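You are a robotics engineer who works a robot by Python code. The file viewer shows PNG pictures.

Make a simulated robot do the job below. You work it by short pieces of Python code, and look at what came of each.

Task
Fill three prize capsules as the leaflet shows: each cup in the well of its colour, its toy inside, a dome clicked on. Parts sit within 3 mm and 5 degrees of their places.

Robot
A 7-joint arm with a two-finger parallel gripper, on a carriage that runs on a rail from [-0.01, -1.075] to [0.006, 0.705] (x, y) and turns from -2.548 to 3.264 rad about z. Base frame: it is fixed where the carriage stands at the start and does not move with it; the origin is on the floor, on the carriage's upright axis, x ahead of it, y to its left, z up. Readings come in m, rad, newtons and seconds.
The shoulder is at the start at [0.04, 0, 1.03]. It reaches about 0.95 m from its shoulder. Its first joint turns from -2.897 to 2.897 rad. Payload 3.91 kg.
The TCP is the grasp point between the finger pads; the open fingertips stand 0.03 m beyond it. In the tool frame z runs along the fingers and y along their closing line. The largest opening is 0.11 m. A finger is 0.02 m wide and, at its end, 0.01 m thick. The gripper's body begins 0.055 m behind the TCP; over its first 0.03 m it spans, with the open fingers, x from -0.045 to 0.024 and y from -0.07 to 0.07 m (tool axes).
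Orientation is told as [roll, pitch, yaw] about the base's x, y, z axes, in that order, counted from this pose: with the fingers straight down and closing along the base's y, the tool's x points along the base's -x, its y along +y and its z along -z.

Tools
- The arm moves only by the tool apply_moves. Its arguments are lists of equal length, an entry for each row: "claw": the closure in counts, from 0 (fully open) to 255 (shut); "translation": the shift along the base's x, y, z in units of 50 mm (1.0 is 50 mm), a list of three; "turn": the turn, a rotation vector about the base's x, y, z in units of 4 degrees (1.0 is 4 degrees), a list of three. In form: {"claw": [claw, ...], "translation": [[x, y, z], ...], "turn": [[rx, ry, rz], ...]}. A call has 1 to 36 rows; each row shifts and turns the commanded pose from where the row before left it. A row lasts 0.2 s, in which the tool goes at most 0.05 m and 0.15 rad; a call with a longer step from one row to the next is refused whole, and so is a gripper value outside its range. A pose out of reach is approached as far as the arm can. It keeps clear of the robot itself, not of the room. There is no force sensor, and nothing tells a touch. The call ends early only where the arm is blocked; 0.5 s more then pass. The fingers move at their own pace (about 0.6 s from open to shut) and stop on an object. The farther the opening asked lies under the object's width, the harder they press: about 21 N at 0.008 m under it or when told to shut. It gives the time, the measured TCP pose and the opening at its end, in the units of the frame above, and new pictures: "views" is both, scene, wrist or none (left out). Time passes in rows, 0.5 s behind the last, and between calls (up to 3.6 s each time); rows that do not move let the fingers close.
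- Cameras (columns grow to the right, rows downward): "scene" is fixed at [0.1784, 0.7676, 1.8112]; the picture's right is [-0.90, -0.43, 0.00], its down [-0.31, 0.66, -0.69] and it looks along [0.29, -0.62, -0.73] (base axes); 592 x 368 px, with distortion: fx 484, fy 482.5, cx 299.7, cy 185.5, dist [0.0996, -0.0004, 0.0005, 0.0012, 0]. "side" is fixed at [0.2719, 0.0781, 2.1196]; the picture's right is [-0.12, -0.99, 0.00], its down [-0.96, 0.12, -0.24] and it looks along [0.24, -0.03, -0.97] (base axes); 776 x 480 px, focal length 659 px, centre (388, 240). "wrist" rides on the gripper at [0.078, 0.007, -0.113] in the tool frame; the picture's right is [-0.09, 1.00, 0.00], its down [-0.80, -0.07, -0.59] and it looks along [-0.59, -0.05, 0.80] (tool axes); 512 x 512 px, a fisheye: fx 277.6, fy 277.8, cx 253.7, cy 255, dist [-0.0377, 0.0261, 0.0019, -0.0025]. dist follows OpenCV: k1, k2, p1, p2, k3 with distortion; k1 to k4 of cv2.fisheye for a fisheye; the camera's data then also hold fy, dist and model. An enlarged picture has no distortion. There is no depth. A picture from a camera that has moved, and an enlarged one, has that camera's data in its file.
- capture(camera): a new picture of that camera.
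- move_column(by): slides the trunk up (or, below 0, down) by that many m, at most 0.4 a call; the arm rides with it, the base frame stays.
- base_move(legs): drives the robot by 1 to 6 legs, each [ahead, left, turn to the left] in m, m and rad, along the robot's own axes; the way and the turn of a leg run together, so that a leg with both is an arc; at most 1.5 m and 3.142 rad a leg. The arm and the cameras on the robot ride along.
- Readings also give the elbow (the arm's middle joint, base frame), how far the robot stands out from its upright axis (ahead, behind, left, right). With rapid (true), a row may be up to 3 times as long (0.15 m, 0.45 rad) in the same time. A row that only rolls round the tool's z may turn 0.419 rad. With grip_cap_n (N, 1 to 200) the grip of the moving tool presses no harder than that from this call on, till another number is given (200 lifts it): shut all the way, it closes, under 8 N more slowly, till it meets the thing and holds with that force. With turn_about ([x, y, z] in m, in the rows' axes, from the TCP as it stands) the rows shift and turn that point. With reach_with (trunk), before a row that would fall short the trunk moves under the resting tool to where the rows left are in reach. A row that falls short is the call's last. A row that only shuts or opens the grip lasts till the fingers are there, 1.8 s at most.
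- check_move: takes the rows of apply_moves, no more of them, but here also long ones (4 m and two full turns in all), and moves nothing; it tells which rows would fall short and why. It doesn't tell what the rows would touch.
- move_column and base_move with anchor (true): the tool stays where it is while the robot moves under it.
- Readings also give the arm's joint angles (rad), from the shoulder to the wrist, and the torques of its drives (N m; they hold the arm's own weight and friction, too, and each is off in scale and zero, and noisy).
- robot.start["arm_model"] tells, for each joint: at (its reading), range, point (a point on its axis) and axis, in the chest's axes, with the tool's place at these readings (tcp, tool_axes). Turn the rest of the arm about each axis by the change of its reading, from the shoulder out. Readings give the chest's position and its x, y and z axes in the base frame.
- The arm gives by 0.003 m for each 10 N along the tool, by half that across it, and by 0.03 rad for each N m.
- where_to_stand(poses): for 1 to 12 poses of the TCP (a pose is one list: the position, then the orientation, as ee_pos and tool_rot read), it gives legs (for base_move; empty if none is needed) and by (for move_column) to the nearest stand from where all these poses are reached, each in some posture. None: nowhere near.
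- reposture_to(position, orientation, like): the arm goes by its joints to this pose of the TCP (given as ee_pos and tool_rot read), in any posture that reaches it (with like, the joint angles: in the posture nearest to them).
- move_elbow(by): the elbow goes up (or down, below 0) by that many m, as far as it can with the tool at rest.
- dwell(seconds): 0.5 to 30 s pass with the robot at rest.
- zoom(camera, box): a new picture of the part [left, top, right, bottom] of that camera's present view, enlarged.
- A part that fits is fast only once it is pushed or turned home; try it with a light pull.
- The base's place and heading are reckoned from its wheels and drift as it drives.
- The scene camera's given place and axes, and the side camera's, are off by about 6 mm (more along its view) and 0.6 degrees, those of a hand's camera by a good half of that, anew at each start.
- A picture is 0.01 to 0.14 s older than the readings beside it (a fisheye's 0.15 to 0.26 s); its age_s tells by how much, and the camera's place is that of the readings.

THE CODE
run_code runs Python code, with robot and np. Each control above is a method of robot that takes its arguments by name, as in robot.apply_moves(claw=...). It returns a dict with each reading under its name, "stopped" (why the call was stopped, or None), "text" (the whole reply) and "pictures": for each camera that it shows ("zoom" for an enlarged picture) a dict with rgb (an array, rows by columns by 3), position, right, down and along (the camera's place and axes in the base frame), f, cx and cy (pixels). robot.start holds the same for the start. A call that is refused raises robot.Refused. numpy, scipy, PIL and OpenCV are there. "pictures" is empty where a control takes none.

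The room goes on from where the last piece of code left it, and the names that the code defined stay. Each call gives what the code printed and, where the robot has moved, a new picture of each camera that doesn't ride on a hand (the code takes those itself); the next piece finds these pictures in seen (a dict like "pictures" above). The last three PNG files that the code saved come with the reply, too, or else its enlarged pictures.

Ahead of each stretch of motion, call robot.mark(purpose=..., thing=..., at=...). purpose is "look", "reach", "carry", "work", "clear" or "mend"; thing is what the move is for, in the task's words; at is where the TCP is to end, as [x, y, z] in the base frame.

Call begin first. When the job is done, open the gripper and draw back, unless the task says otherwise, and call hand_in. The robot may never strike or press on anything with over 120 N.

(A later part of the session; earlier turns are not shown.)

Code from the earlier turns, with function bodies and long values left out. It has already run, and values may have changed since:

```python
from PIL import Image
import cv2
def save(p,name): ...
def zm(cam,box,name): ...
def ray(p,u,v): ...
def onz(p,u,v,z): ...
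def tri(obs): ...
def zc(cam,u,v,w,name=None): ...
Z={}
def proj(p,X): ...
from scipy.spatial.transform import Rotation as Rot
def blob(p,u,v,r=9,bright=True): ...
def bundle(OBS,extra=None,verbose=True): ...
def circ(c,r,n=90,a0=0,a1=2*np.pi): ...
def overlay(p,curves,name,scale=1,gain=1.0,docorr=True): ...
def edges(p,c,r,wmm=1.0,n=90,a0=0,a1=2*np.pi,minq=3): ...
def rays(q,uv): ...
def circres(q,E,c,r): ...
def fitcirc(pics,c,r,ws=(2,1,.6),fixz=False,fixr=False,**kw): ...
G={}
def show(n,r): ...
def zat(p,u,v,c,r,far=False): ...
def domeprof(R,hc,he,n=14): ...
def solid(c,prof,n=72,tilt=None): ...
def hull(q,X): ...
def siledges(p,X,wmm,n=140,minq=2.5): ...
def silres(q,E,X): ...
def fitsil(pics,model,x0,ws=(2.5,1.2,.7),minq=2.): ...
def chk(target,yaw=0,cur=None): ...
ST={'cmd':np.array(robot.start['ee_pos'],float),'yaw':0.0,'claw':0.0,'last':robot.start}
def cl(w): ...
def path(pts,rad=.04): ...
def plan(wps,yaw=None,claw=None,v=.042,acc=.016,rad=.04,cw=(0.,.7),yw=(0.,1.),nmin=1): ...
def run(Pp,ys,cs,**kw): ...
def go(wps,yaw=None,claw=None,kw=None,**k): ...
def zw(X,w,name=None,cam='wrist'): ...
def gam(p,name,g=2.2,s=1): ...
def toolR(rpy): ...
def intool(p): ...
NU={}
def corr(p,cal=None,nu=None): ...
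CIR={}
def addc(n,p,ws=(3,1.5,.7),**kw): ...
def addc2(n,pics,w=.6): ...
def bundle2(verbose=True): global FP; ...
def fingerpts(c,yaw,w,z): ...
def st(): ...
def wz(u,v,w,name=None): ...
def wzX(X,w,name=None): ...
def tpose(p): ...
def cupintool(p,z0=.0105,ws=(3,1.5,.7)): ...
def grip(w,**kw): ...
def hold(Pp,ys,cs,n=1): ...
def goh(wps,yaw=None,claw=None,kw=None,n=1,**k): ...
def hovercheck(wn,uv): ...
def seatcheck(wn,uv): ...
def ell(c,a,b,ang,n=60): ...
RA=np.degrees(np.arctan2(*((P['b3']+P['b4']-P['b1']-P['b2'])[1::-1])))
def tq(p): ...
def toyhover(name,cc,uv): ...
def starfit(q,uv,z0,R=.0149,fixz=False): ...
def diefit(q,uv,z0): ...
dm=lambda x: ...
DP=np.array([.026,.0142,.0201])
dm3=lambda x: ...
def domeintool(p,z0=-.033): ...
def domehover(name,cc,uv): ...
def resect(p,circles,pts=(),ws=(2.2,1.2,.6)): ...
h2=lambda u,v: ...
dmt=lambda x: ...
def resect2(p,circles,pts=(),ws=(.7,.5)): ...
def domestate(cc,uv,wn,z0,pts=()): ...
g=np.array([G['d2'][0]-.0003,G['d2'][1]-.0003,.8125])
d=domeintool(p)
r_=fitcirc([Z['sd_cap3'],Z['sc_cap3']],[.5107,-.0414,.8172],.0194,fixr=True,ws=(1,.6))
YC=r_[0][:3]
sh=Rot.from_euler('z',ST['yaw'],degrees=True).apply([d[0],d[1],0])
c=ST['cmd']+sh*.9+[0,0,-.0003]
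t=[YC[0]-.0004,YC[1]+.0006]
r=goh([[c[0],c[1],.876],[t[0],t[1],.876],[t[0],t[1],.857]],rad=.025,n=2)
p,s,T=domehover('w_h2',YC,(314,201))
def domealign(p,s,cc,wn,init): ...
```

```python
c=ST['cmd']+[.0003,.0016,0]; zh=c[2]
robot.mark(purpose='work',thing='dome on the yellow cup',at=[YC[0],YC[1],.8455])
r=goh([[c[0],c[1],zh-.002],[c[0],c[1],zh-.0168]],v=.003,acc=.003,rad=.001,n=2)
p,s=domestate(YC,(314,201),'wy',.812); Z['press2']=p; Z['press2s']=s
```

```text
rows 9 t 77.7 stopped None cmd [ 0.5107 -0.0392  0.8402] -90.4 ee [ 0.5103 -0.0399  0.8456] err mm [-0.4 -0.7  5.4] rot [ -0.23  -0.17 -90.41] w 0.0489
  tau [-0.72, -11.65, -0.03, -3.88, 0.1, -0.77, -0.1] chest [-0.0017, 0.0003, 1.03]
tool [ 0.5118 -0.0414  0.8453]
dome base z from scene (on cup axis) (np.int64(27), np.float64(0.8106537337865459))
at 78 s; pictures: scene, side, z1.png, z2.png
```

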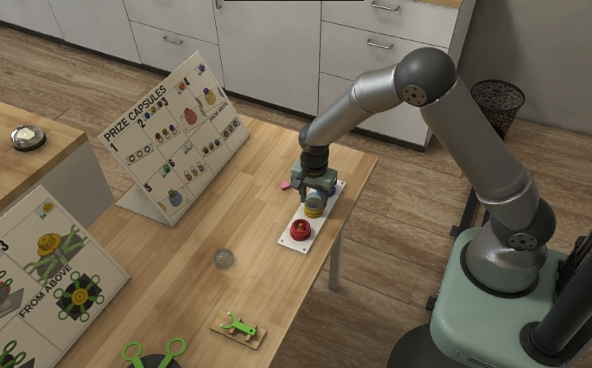

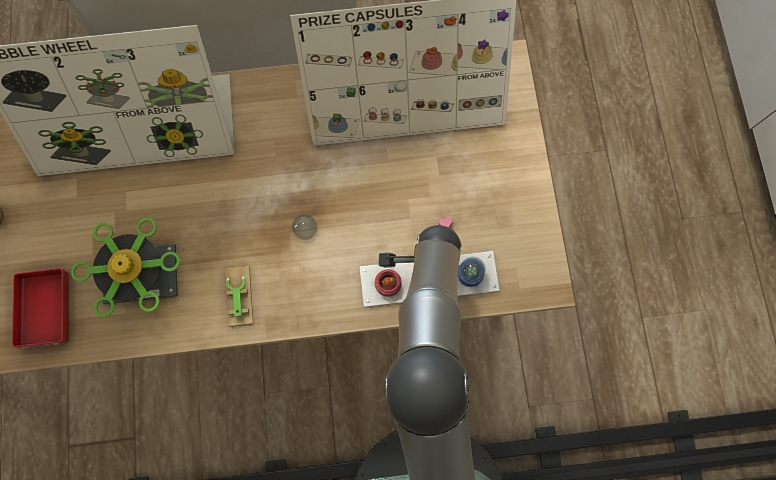

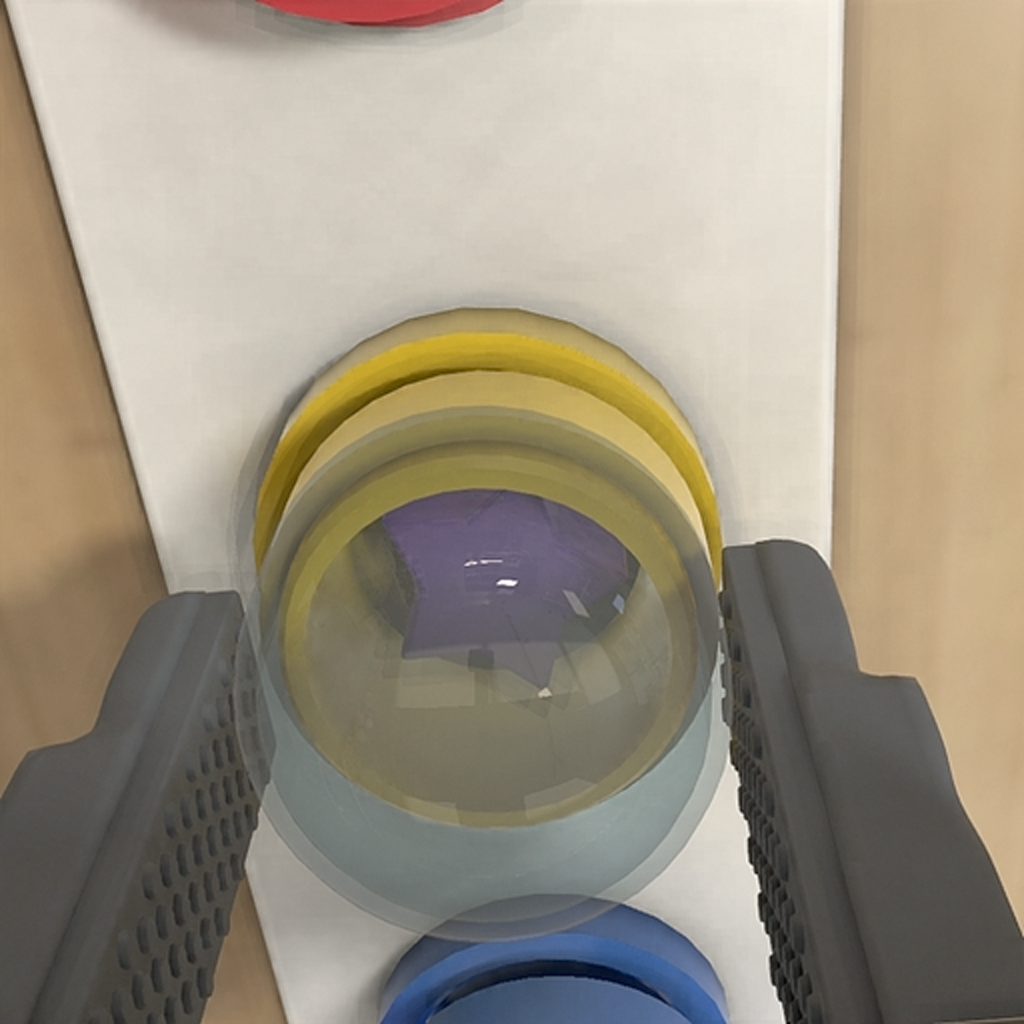

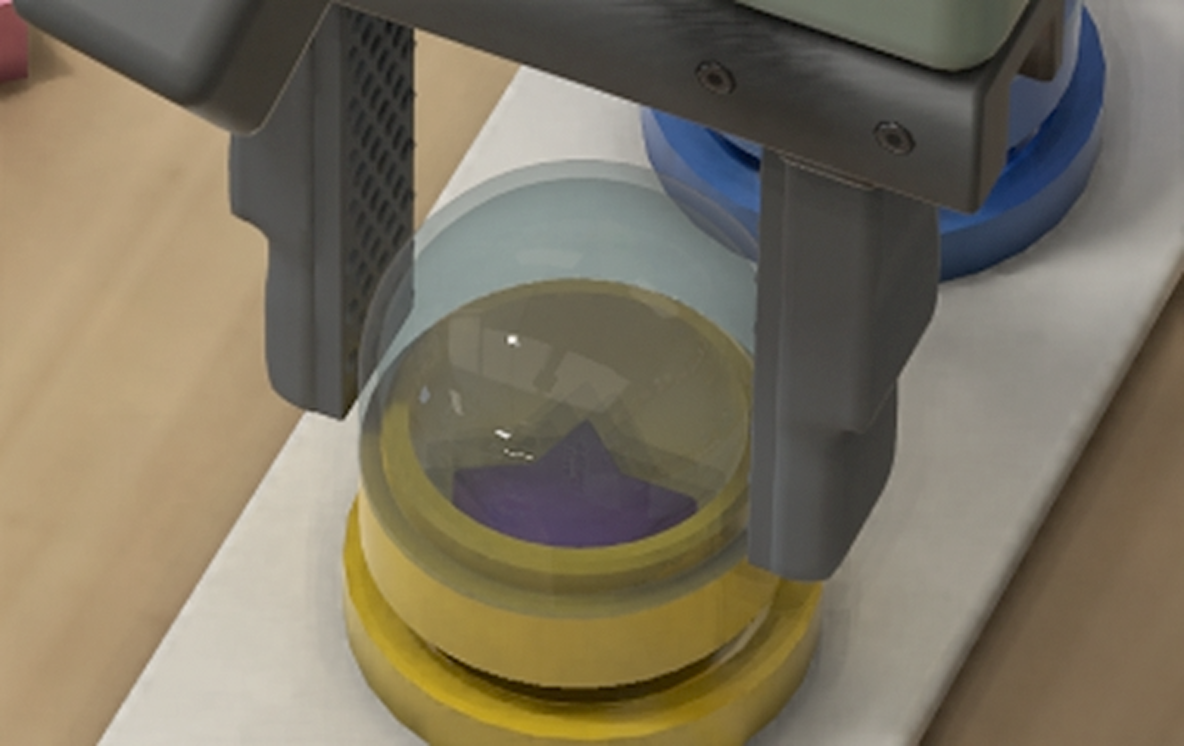

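```python
c=ST['cmd']+[-.0005,-.0004,0]
r=goh([[c[0],c[1],.849]],v=.004,acc=.004,n=1)
p,s=domestate(YC,(314,201),'wy',.815)
Image.fromarray(np.hstack([Z['press2s']['rgb'],s['rgb']])).save('z2.png')
Image.fromarray(np.hstack([Z['press2']['rgb'],p['rgb']])).save('z1.png')
```

```text
rows 5 t 78.8 stopped None cmd [ 0.5102 -0.0396  0.849 ] -90.4 ee [ 0.5099 -0.0394  0.8484] err mm [-0.3  0.2 -0.6] rot [ -0.34  -0.29 -90.58] w 0.0491
  tau [-0.42, -19.27, -0.39, -6.46, 0.12, -0.17, -0.12] chest [-0.0008, -0.0007, 1.0296]
tool [ 0.5109 -0.0398  0.8491]
dome base z from scene (on cup axis) (np.int64(23), np.float64(0.8127120658876608))
at 79 s; pictures: scene, side, z2.png, z1.png
```

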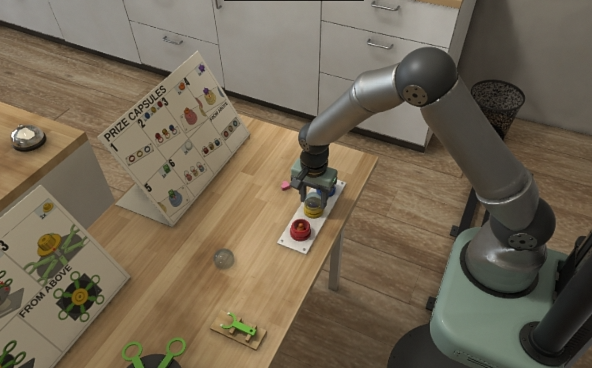

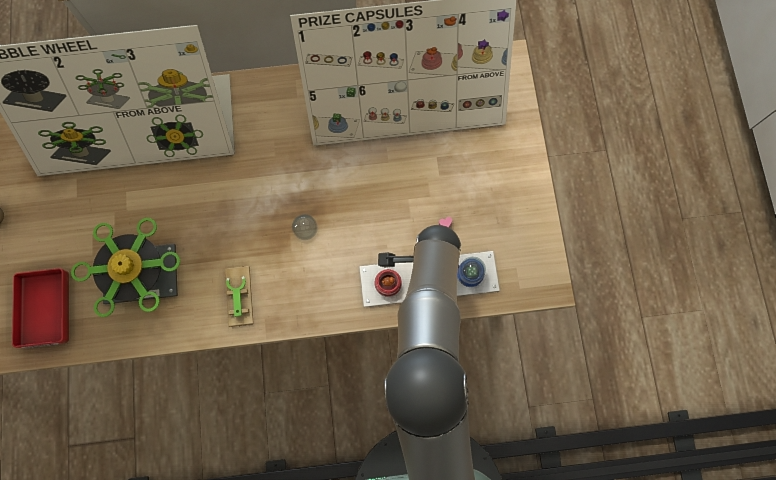

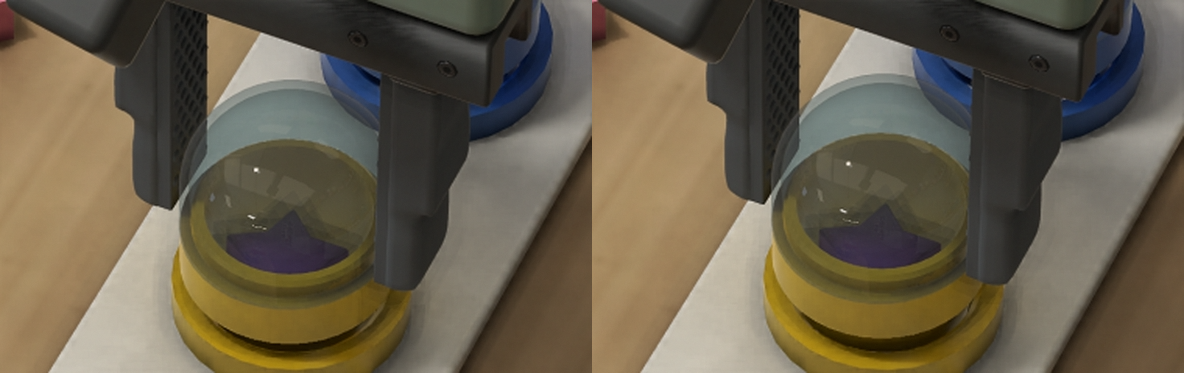

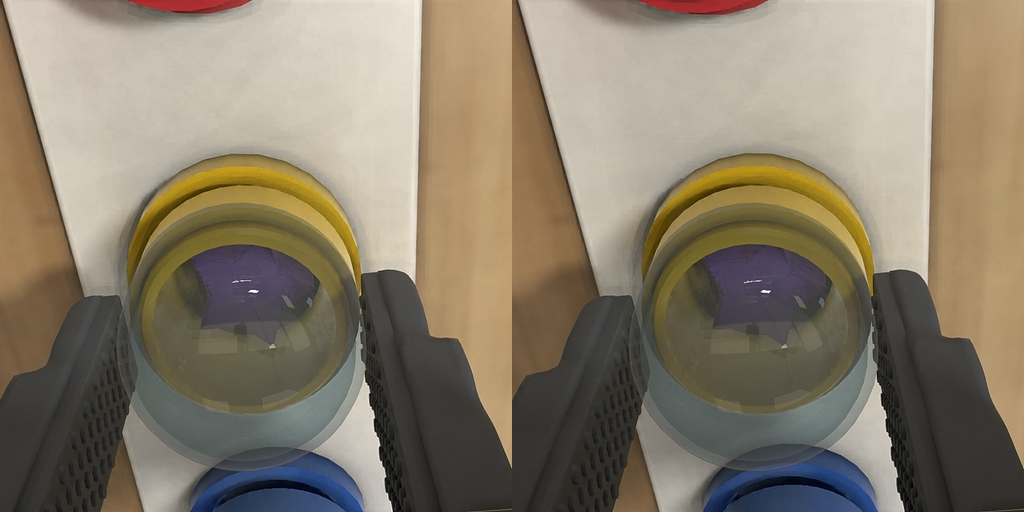

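```python
c=ST['cmd']+[-.0004,-.0008,0]; c[2]=.8447
r=run([[c[0],c[1],.847],c,c],[ST['yaw']]*3,[ST['claw']]*3)
robot.mark(purpose='clear',thing='yellow capsule',at=[c[0],c[1],.895])
r=run([c,c],[ST['yaw']]*2,[cl(.070)]*2)
g=np.array([G['d1'][0]-.0012,G['d1'][1]-.0003,.8125])
robot.mark(purpose='reach',thing='dome',at=list(g))
r=goh([[c[0],c[1],.90],[g[0],g[1],.885],g],rad=.025,n=2)
st(); p=wz(247,205,170); Z['w_d1']=p; print(tpose(p)[0]); d=domeintool(p)
Z['sc_cap2']=zc('scene',307,215,70,'z2.png')
Z['sd_cap2']=zc('side',429,277,130,'z3.png')
```

```text
rows 3 t 79.5 stopped None cmd [ 0.5098 -0.0404  0.8447] -90.4 ee [ 0.5111 -0.0394  0.8468] err mm [1.3 1.  2.1] rot [ -0.11   0.   -90.41] w 0.0491
  tau [0.39, -17.06, -0.66, -5.82, -0.14, -0.08, -0.11] chest [-0.0008, -0.0006, 1.0297]
rows 2 t 80.3 stopped None cmd [ 0.5098 -0.0404  0.8447] -90.4 ee [ 0.5096 -0.0411  0.8456] err mm [-0.2 -0.7  0.9] rot [ -0.17   0.   -90.41] w 0.0698
  tau [-0.24, -18.28, -1.17, -4.87, -0.18, 0.0, -0.11] chest [-0.0008, -0.0006, 1.0296]
rows 15 t 83.4 stopped None cmd [0.6484 0.2023 0.8125] -90.4 ee [0.6469 0.2021 0.8128] err mm [-1.5 -0.2  0.3] rot [ -0.17   0.   -90.41] w 0.0698
  tau [-0.18, -25.66, -1.49, -6.5, -0.12, -0.12, -0.11] chest [-0.0008, -0.0006, 1.0296]
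[0.6495 0.2006 0.8134]
dome in tool [-0.0009  0.0018 -0.0341] 0.06 [139]
at 83 s; pictures: scene, side, z1.png, z2.png, z3.png
```

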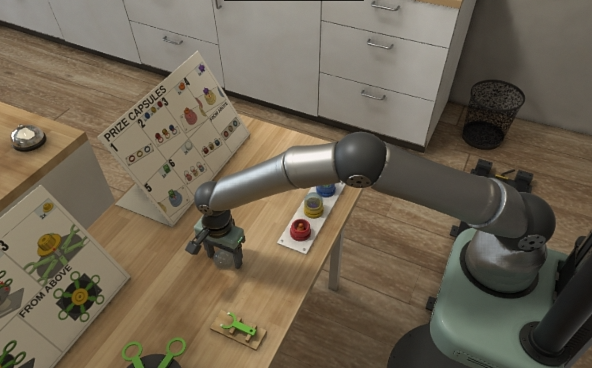

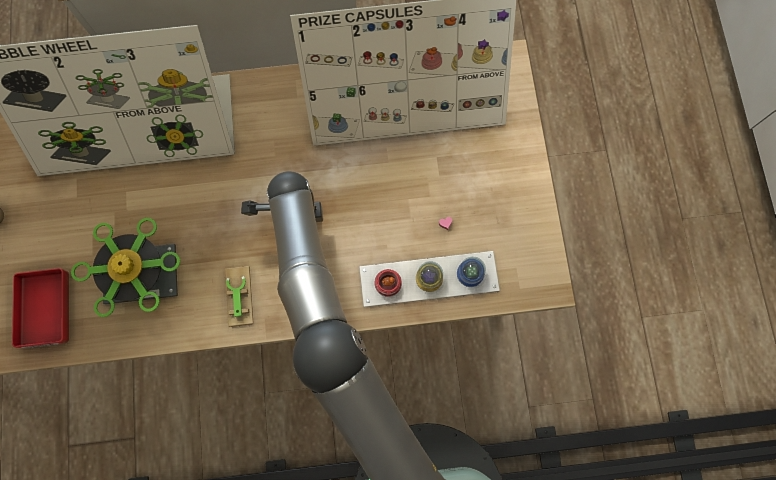

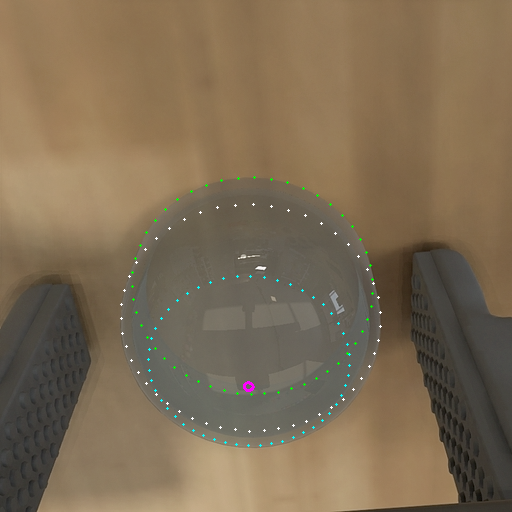

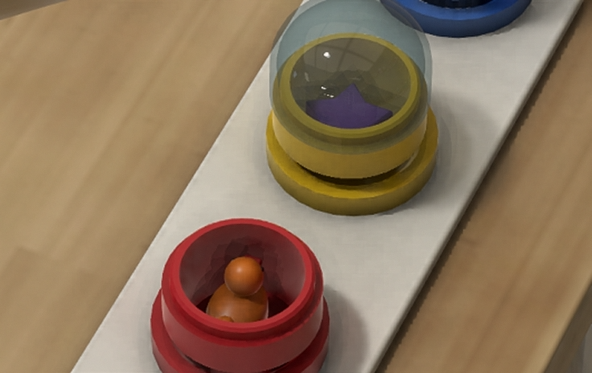

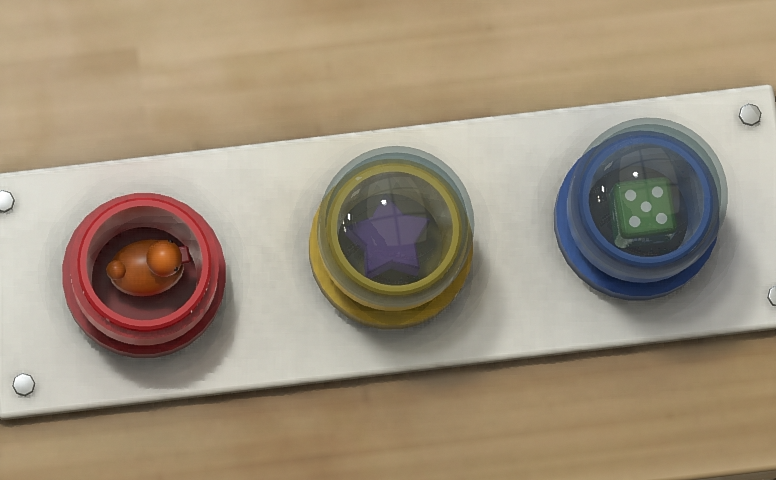

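```python
r_=fitcirc([Z['sd_cap2'],Z['sc_cap2']],[.5098,.0445,.8172],.0194,fixr=True,ws=(1,.6)); show('rcup',r_); RC=r_[0][:3]
sh=Rot.from_euler('z',ST['yaw'],degrees=True).apply([d[0],d[1],0])
c=ST['cmd']+sh*.9+[0,0,-.0005]
r=run([c,c,c],[ST['yaw']]*3,[cl(.070),cl(.040),cl(.040)])
assert .046<r['gripper_width']<.055
robot.mark(purpose='carry',thing='dome',at=[RC[0],RC[1],.846])
t=[RC[0]+.0002,RC[1]+.0012]
r=goh([[c[0],c[1],.876],[t[0],t[1],.876],[t[0],t[1],.857]],rad=.025,n=2)
p,s,T=domehover('w_h1',RC,(300,223))
D1=domealign(p,s,RC,'wr',[0,0,0])
```

```text
rcup [0.5097 0.0445 0.8173 0.0194] 0.071 [89, 89]
rows 3 t 84.3 stopped None cmd [0.65   0.2031 0.812 ] -90.4 ee [0.65   0.2024 0.8131] err mm [-0.  -0.7  1.1] rot [ -0.11   0.   -90.41] w 0.0481
  tau [-0.24, -25.54, -1.77, -6.72, -0.16, -0.04, -0.15] chest [-0.0008, -0.0006, 1.0296]
rows 12 t 86.8 stopped None cmd [0.5099 0.0457 0.857 ] -90.4 ee [0.5109 0.0441 0.855 ] err mm [ 1.  -1.6 -2. ] rot [ -0.17   0.   -90.41] w 0.0481
  tau [-0.18, -17.99, -0.92, -5.7, -0.13, -0.11, -0.09] chest [-0.0008, -0.0006, 1.0296]
tool [0.5119 0.044  0.8543]
nu [-1.2121  0.0232  0.4354 -0.0263  0.8488 -0.1622] 0.04729591090473807
dome [0.5106 0.0437 0.8203] 0.152 [110, 92]
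w only [0.5108 0.0437 0.8203] 0.211 [114]
shift [-0.868   0.7834 -2.9953]
at 87 s; pictures: scene, side, z1.png, z2.png
```

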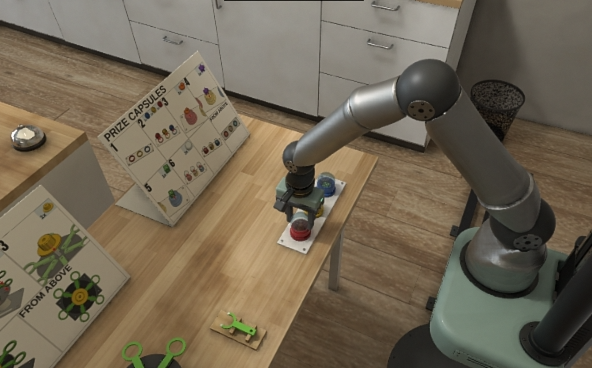

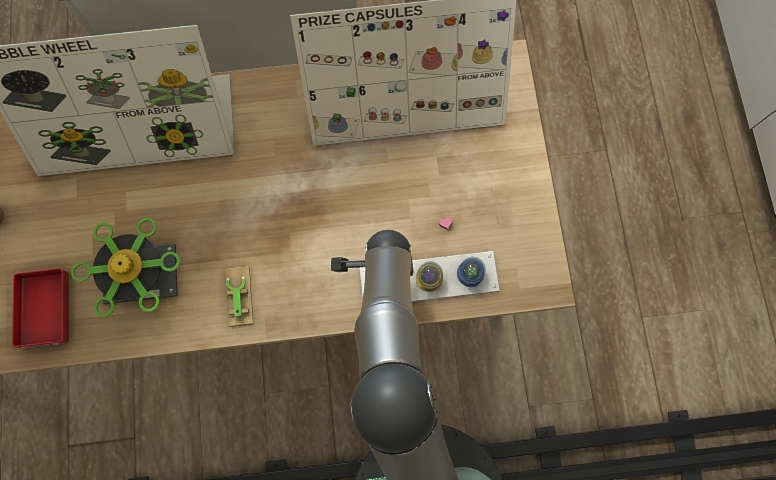

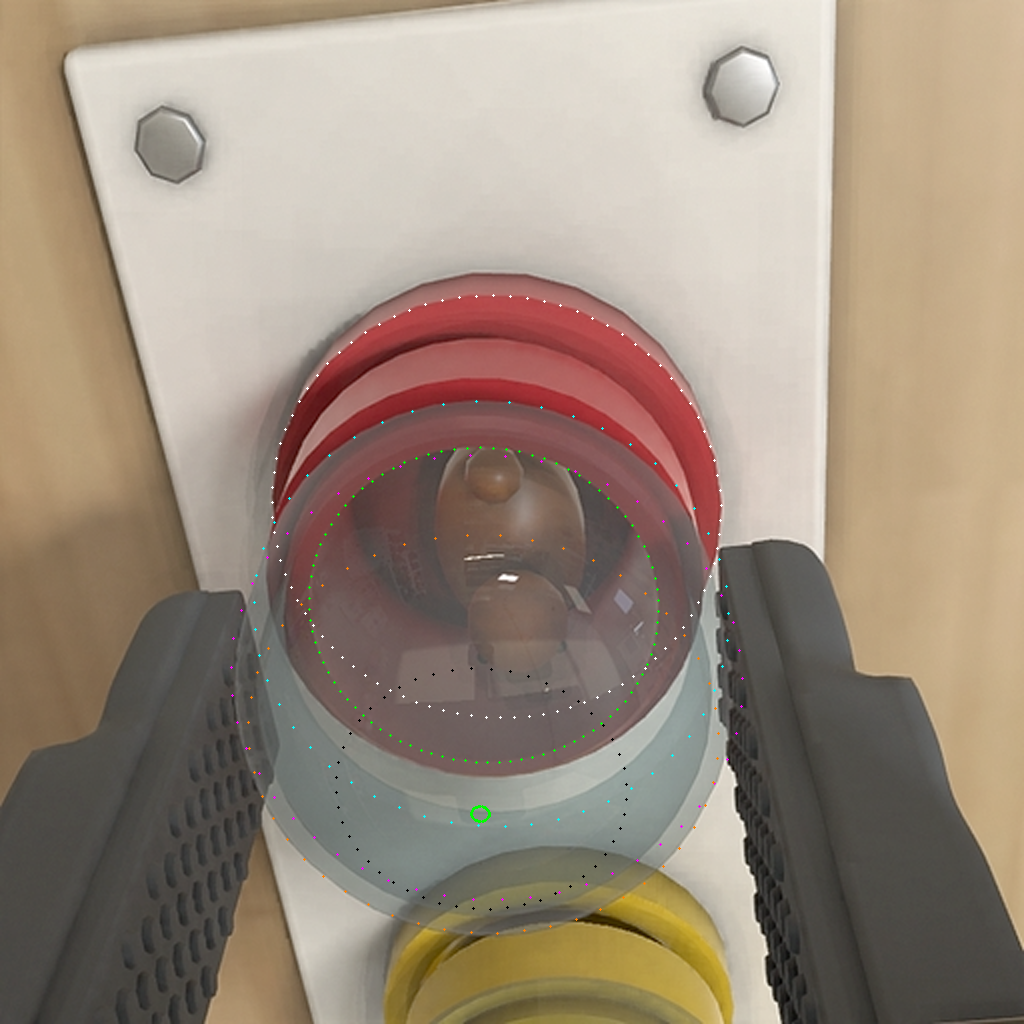

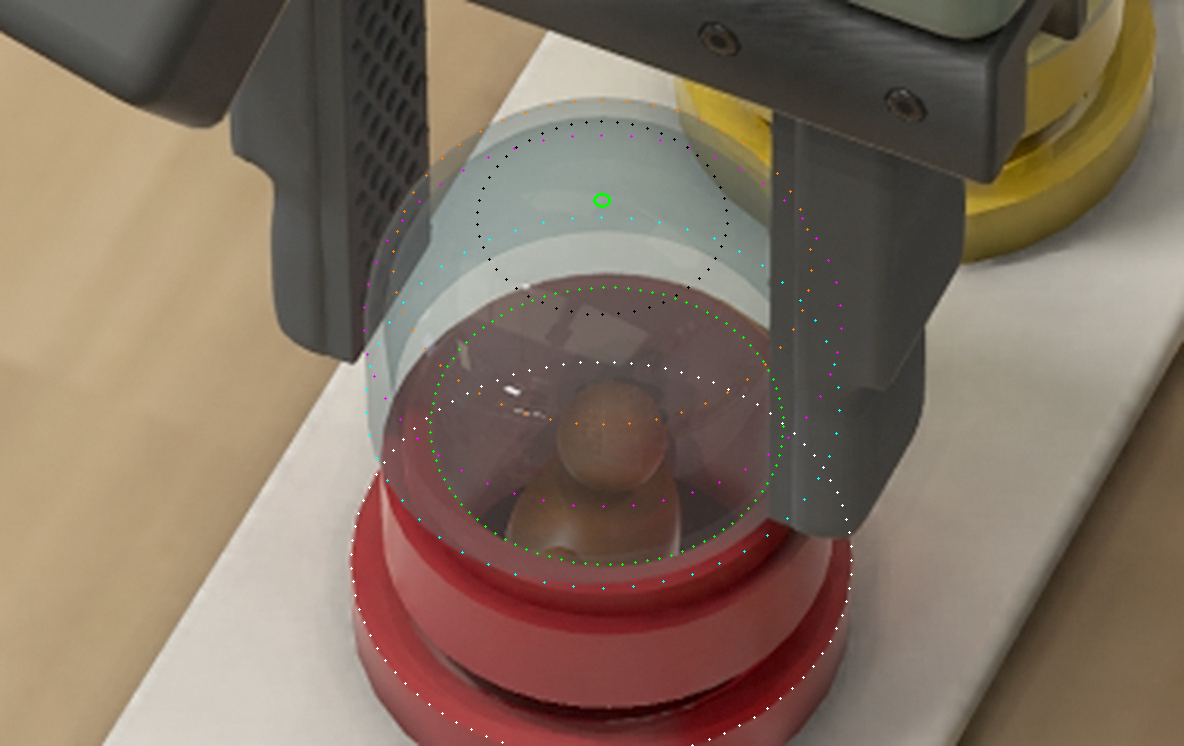

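```python
c=ST['cmd']+[-.0008,.0003,0]; zh=c[2]
robot.mark(purpose='work',thing='dome on the red cup',at=[RC[0],RC[1],.8455])
r=goh([[c[0],c[1],zh-.0012],[c[0],c[1],zh-.0146]],v=.003,acc=.003,rad=.001,n=2)
p,s=domestate(RC,(300,223),'wr',.812); Z['press1']=p; Z['press1s']=s
```

```text
rows 8 t 88.7 stopped None cmd [0.5091 0.046  0.8424] -90.4 ee [0.51   0.0442 0.8475] err mm [ 0.9 -1.8  5.1] rot [  0.     0.11 -90.47] w 0.0481
  tau [-0.24, -13.08, 0.37, -3.36, 0.07, -0.13, -0.17] chest [-0.0011, -0.0008, 1.0291]
tool [0.5108 0.0455 0.8474]
dome base z from scene (on cup axis) (np.int64(33), np.float64(0.8113936907582486))
at 89 s; pictures: scene, side, z1.png, z2.png
```

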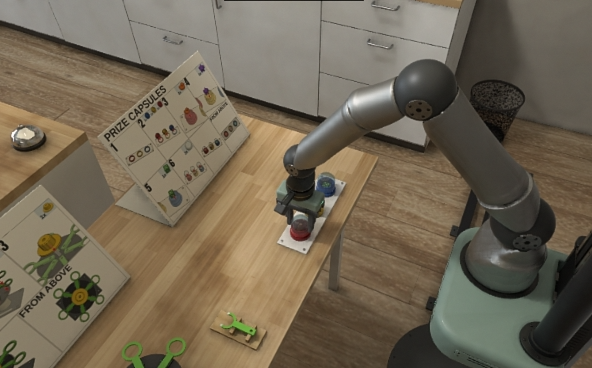

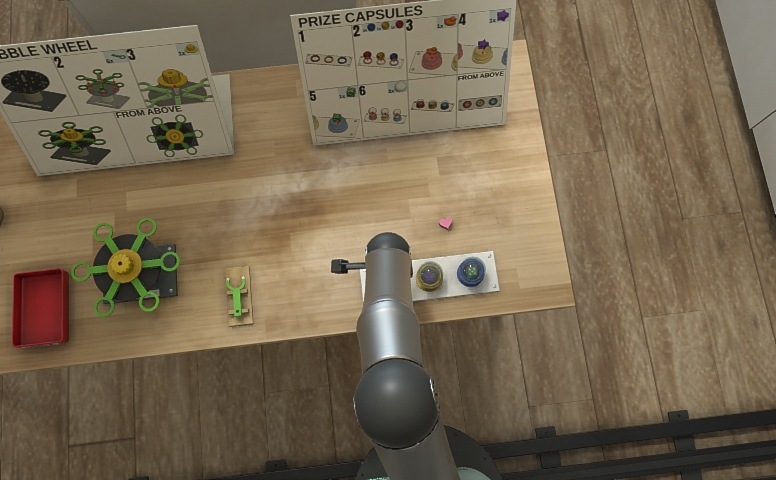

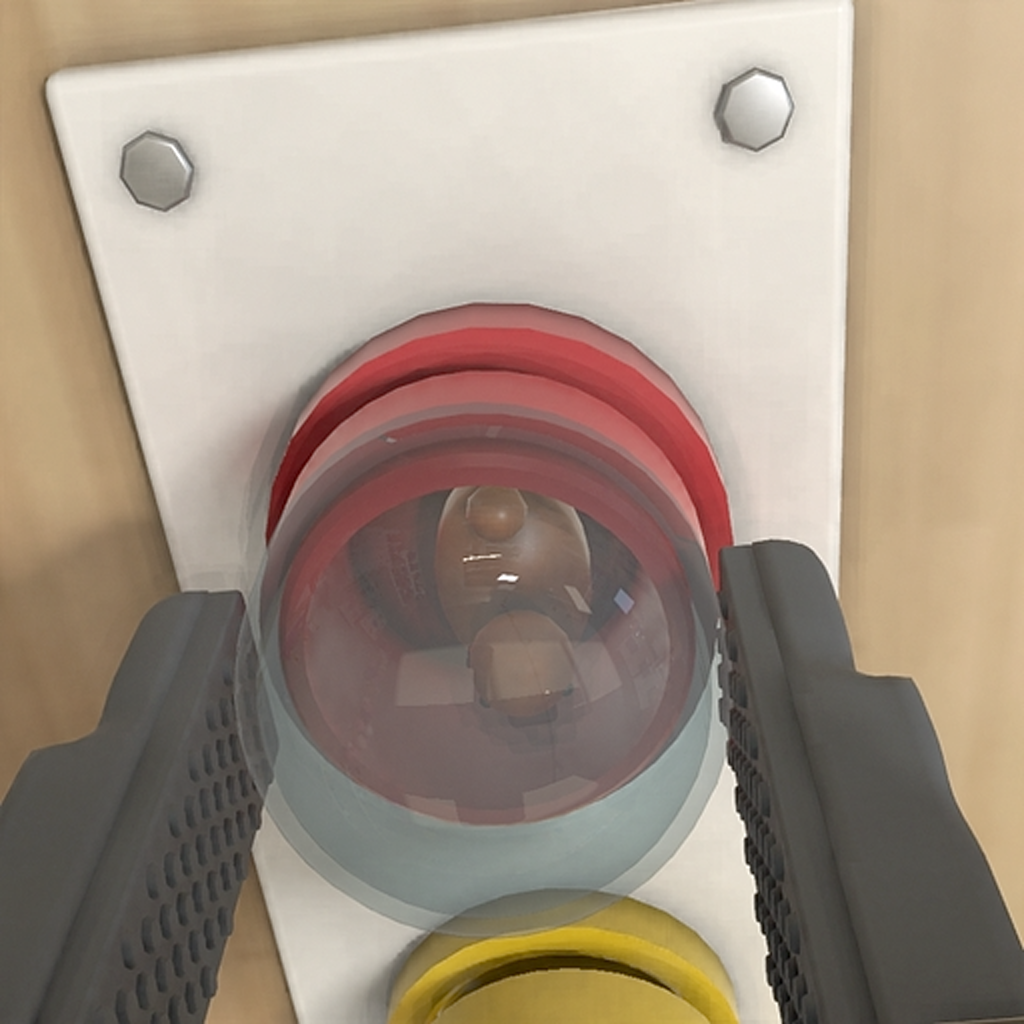

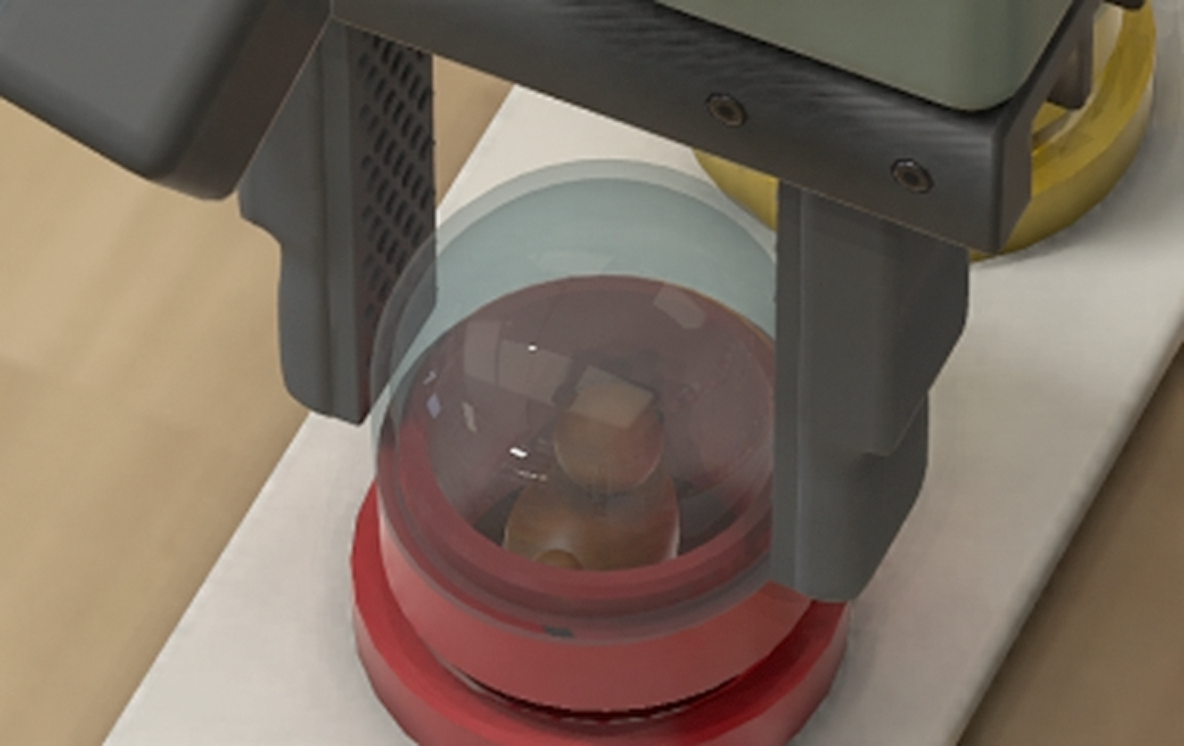

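```python
c=ST['cmd'].copy()
r=goh([[c[0],c[1],.8518]],v=.004,acc=.004,n=1)
p,s=domestate(RC,(300,223),'wr',.815)
Image.fromarray(np.hstack([Z['press1s']['rgb'],s['rgb']])).save('z2.png')
Image.fromarray(np.hstack([Z['press1']['rgb'],p['rgb']])).save('z1.png')
```

```text
rows 5 t 89.8 stopped None cmd [0.5091 0.046  0.8518] -90.4 ee [0.5102 0.046  0.851 ] err mm [ 1.1  0.  -0.8] rot [  0.06  -0.23 -90.41] w 0.048
  tau [-1.14, -17.92, -0.35, -5.41, 0.07, 0.42, -0.07] chest [-0.0007, -0.0007, 1.0291]
tool [0.5111 0.0463 0.8503]
dome base z from scene (on cup axis) (np.int64(22), np.float64(0.8119928299460839))
at 90 s; pictures: scene, side, z2.png, z1.png
```

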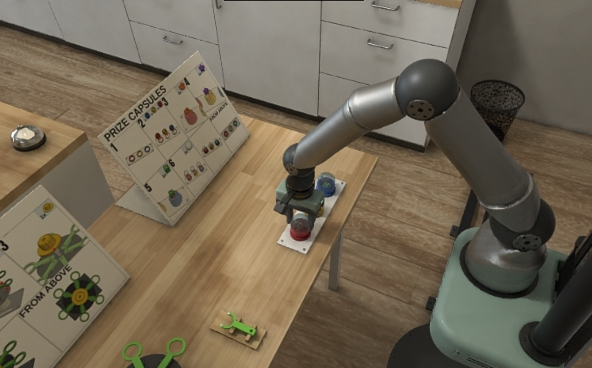

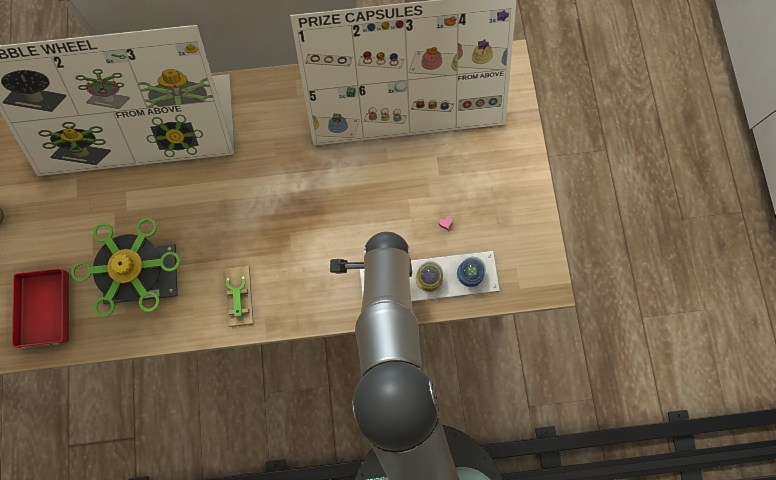

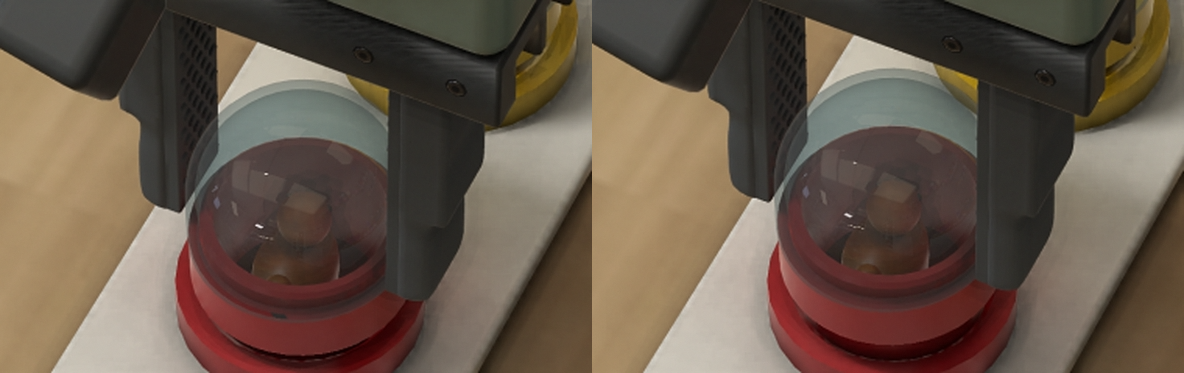

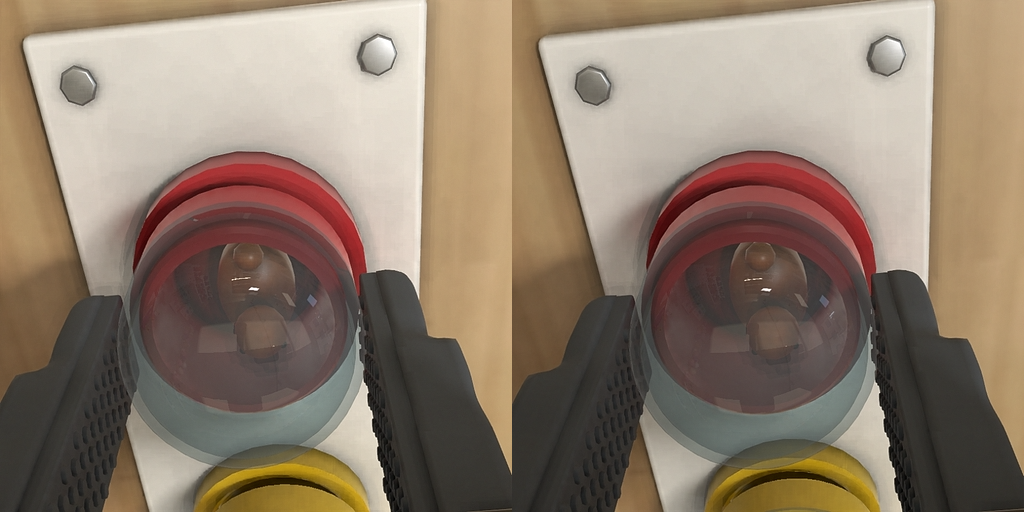

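```python
c=ST['cmd']+[0,-.0007,0]; c[2]=.8468
r=run([[c[0],c[1],.8505],[c[0],c[1],.8485],c,c],[-92.4,-93.8,-93.8,-93.8],[ST['claw']]*4)
robot.mark(purpose='clear',thing='red capsule',at=[.47,-.26,1.0])
r=run([c,c],[ST['yaw']]*2,[cl(.072)]*2)
r=go([[c[0],c[1],.94],[.47,-.26,1.0]],claw=0,rad=.05,cw=(.3,.7))
F1=zc('side',429,277,130,'z1.png'); F2=zc('scene',313,207,120,'z2.png')
Fs={k:(zc('side',*a,44),zc('scene',*b,44)) for k,a,b in [('wr',(388,281),(300,226)),('wy',(429,276),(314,204)),('wb',(471,271),(326,183))]}
Image.fromarray(np.vstack([np.hstack([cv2.resize(Fs[k][j]['rgb'],(592,370)) for k in Fs]) for j in (0,1)])).save('z3.png')
```

```text
rows 4 t 90.7 stopped None cmd [0.5091 0.0453 0.8468] -93.8 ee [0.5091 0.0459 0.8463] err mm [-0.   0.6 -0.5] rot [  0.17   0.17 -93.62] w 0.048
  tau [0.25, -17.9, -0.81, -4.93, -0.1, 0.17, -0.16] chest [-0.0007, -0.0006, 1.0292]
rows 2 t 91.5 stopped None cmd [0.5091 0.0453 0.8468] -93.8 ee [0.509  0.0458 0.8464] err mm [-0.1  0.5 -0.4] rot [  0.17   0.17 -93.62] w 0.072
  tau [-0.06, -17.56, -0.93, -5.7, -0.13, -0.01, -0.1] chest [-0.0007, -0.0006, 1.0292]
rows 13 t 94.5 stopped None cmd [ 0.47 -0.26  1.  ] -93.8 ee [ 0.4725 -0.2604  1.0015] err mm [ 2.5 -0.4  1.5] rot [  0.11   0.23 -93.74] w 0.1101
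  tau [-0.37, -16.55, -1.35, -7.29, -0.25, -0.02, -0.06] chest [-0.0007, -0.0006, 1.0292]
at 95 s; pictures: scene, side, z1.png, z2.png, z3.png
```

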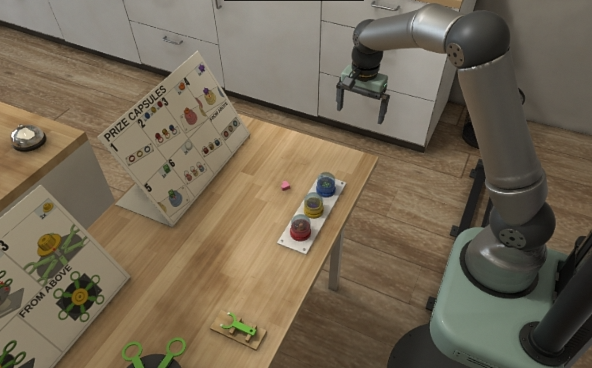

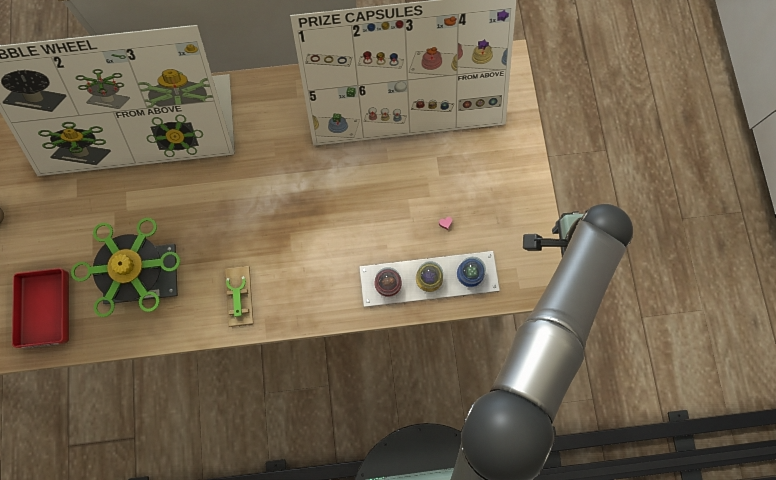

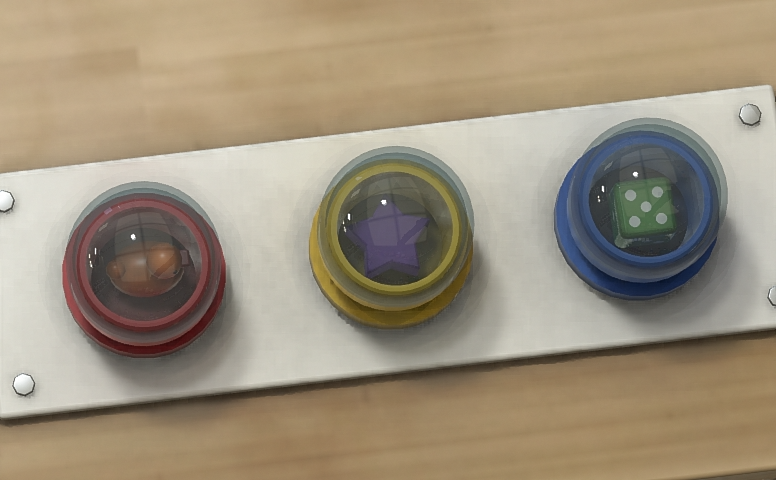

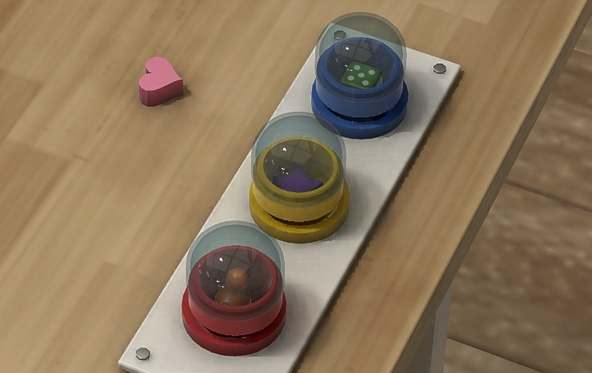

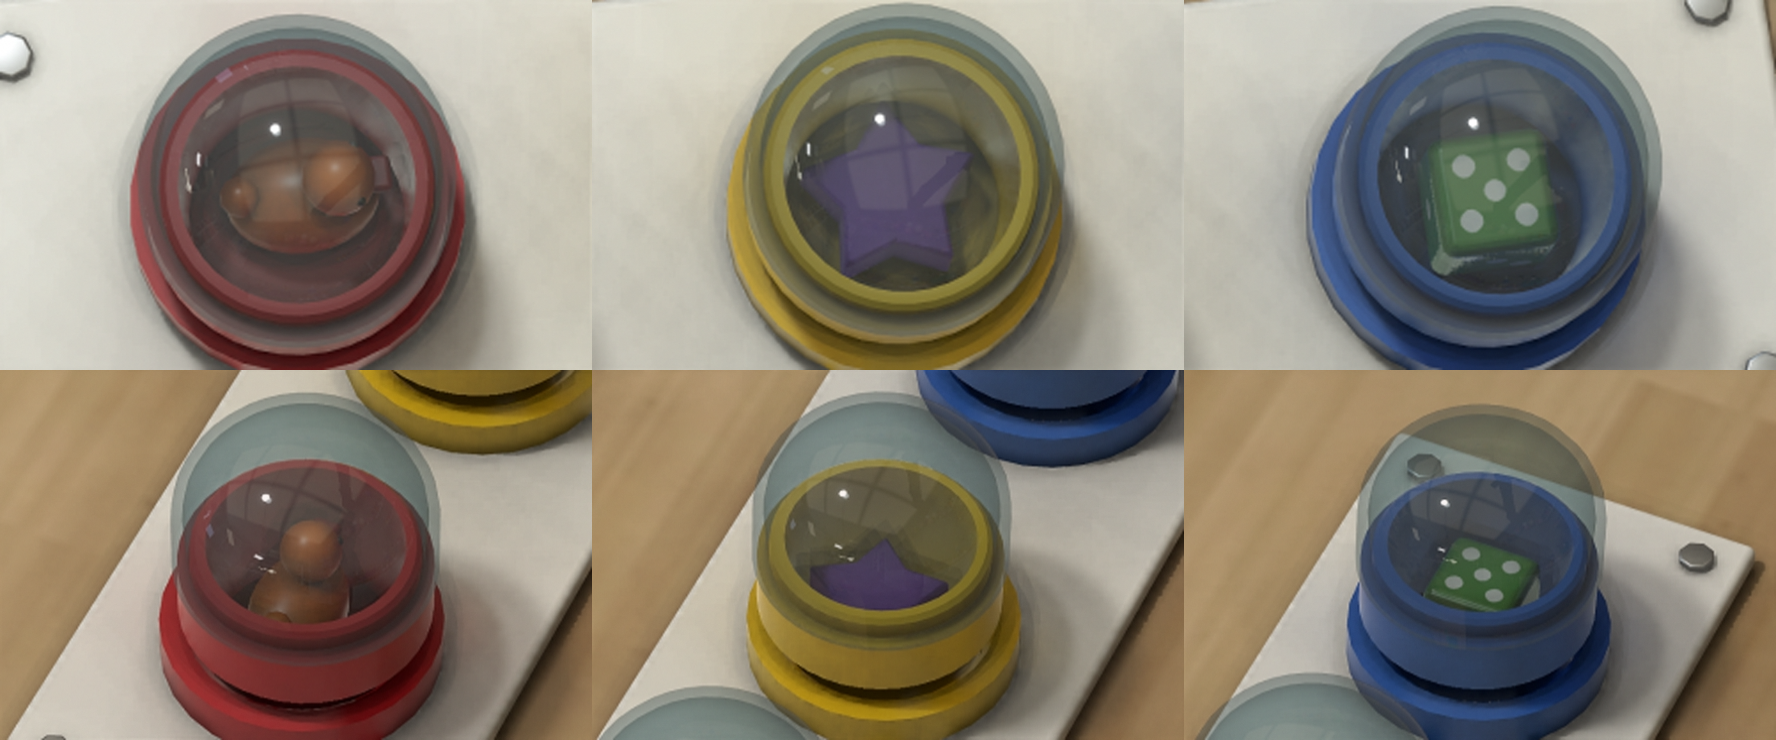

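```python
for k,(a,b) in Fs.items():
    w=CIR[k]
    r=fitcirc([a,b],np.array([w[0],w[1],.8172]),.0194,fixr=True,ws=(1.2,.7,.5),minq=2)
    d=fitsil([a,b],dm3,[*r[0][:2],.812],ws=(.8,.5,.4),minq=1.5)
    print(k,'cup off mm',((r[0][:2]-w[:2])*1000).round(1),'rim z',r[0][2].round(4),'dome off',((d[0][:2]-r[0][:2])*1000).round(1),'dome base z',d[0][2].round(4))
k1=776/592;k2=480/370
q=corr(Fs['wr'][0]); h=onz(q,339*k1,180*k2,.8053); t=onz(q,239*k1,199*k2,.8002); dd=h-t
print('duck',np.degrees(np.arctan2(dd[1],dd[0]))-RA,((t+dd*.0102/np.linalg.norm(dd[:2]))[:2]-CIR['wr'][:2])*1000)
sf=starfit(corr(Fs['wy'][0]),[((u-592)*k1,v*k2) for u,v in [(972,150),(953,253),(847,266),(800,173)]],.8003,fixz=True); print('star',(sf[0][:2]-CIR['wy'][:2])*1000,(sf[1]+.4+36)%72-36)
df=diefit(corr(Fs['wb'][0]),[((u-1184)*k1,v*k2) for u,v in [(1463,166),(1518,159),(1526,214),(1472,220)]],.807); print('die',(df[0][:2]-CIR['wb'][:2])*1000,df[1]+.4)
```

```text
wr cup off mm [-1.1  0.3] rim z 0.8172 dome off [0. 0.] dome base z 0.8123
wy cup off mm [1.  0.1] rim z 0.8173 dome off [-0.  0.] dome base z 0.8124
wb cup off mm [ 0.6 -0.2] rim z 0.8173 dome off [-0.  0.] dome base z 0.8124
duck 0.9529562224048505 [ 0.8593 -0.5508]
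star [1.738 0.95 ] 0.6634132312076702
die [ 0.2272 -1.2535] 0.24230460035947632
at 95 s; pictures: none, as the robot has not moved
```

Request:
hand_in()

```text
Handed in.
```

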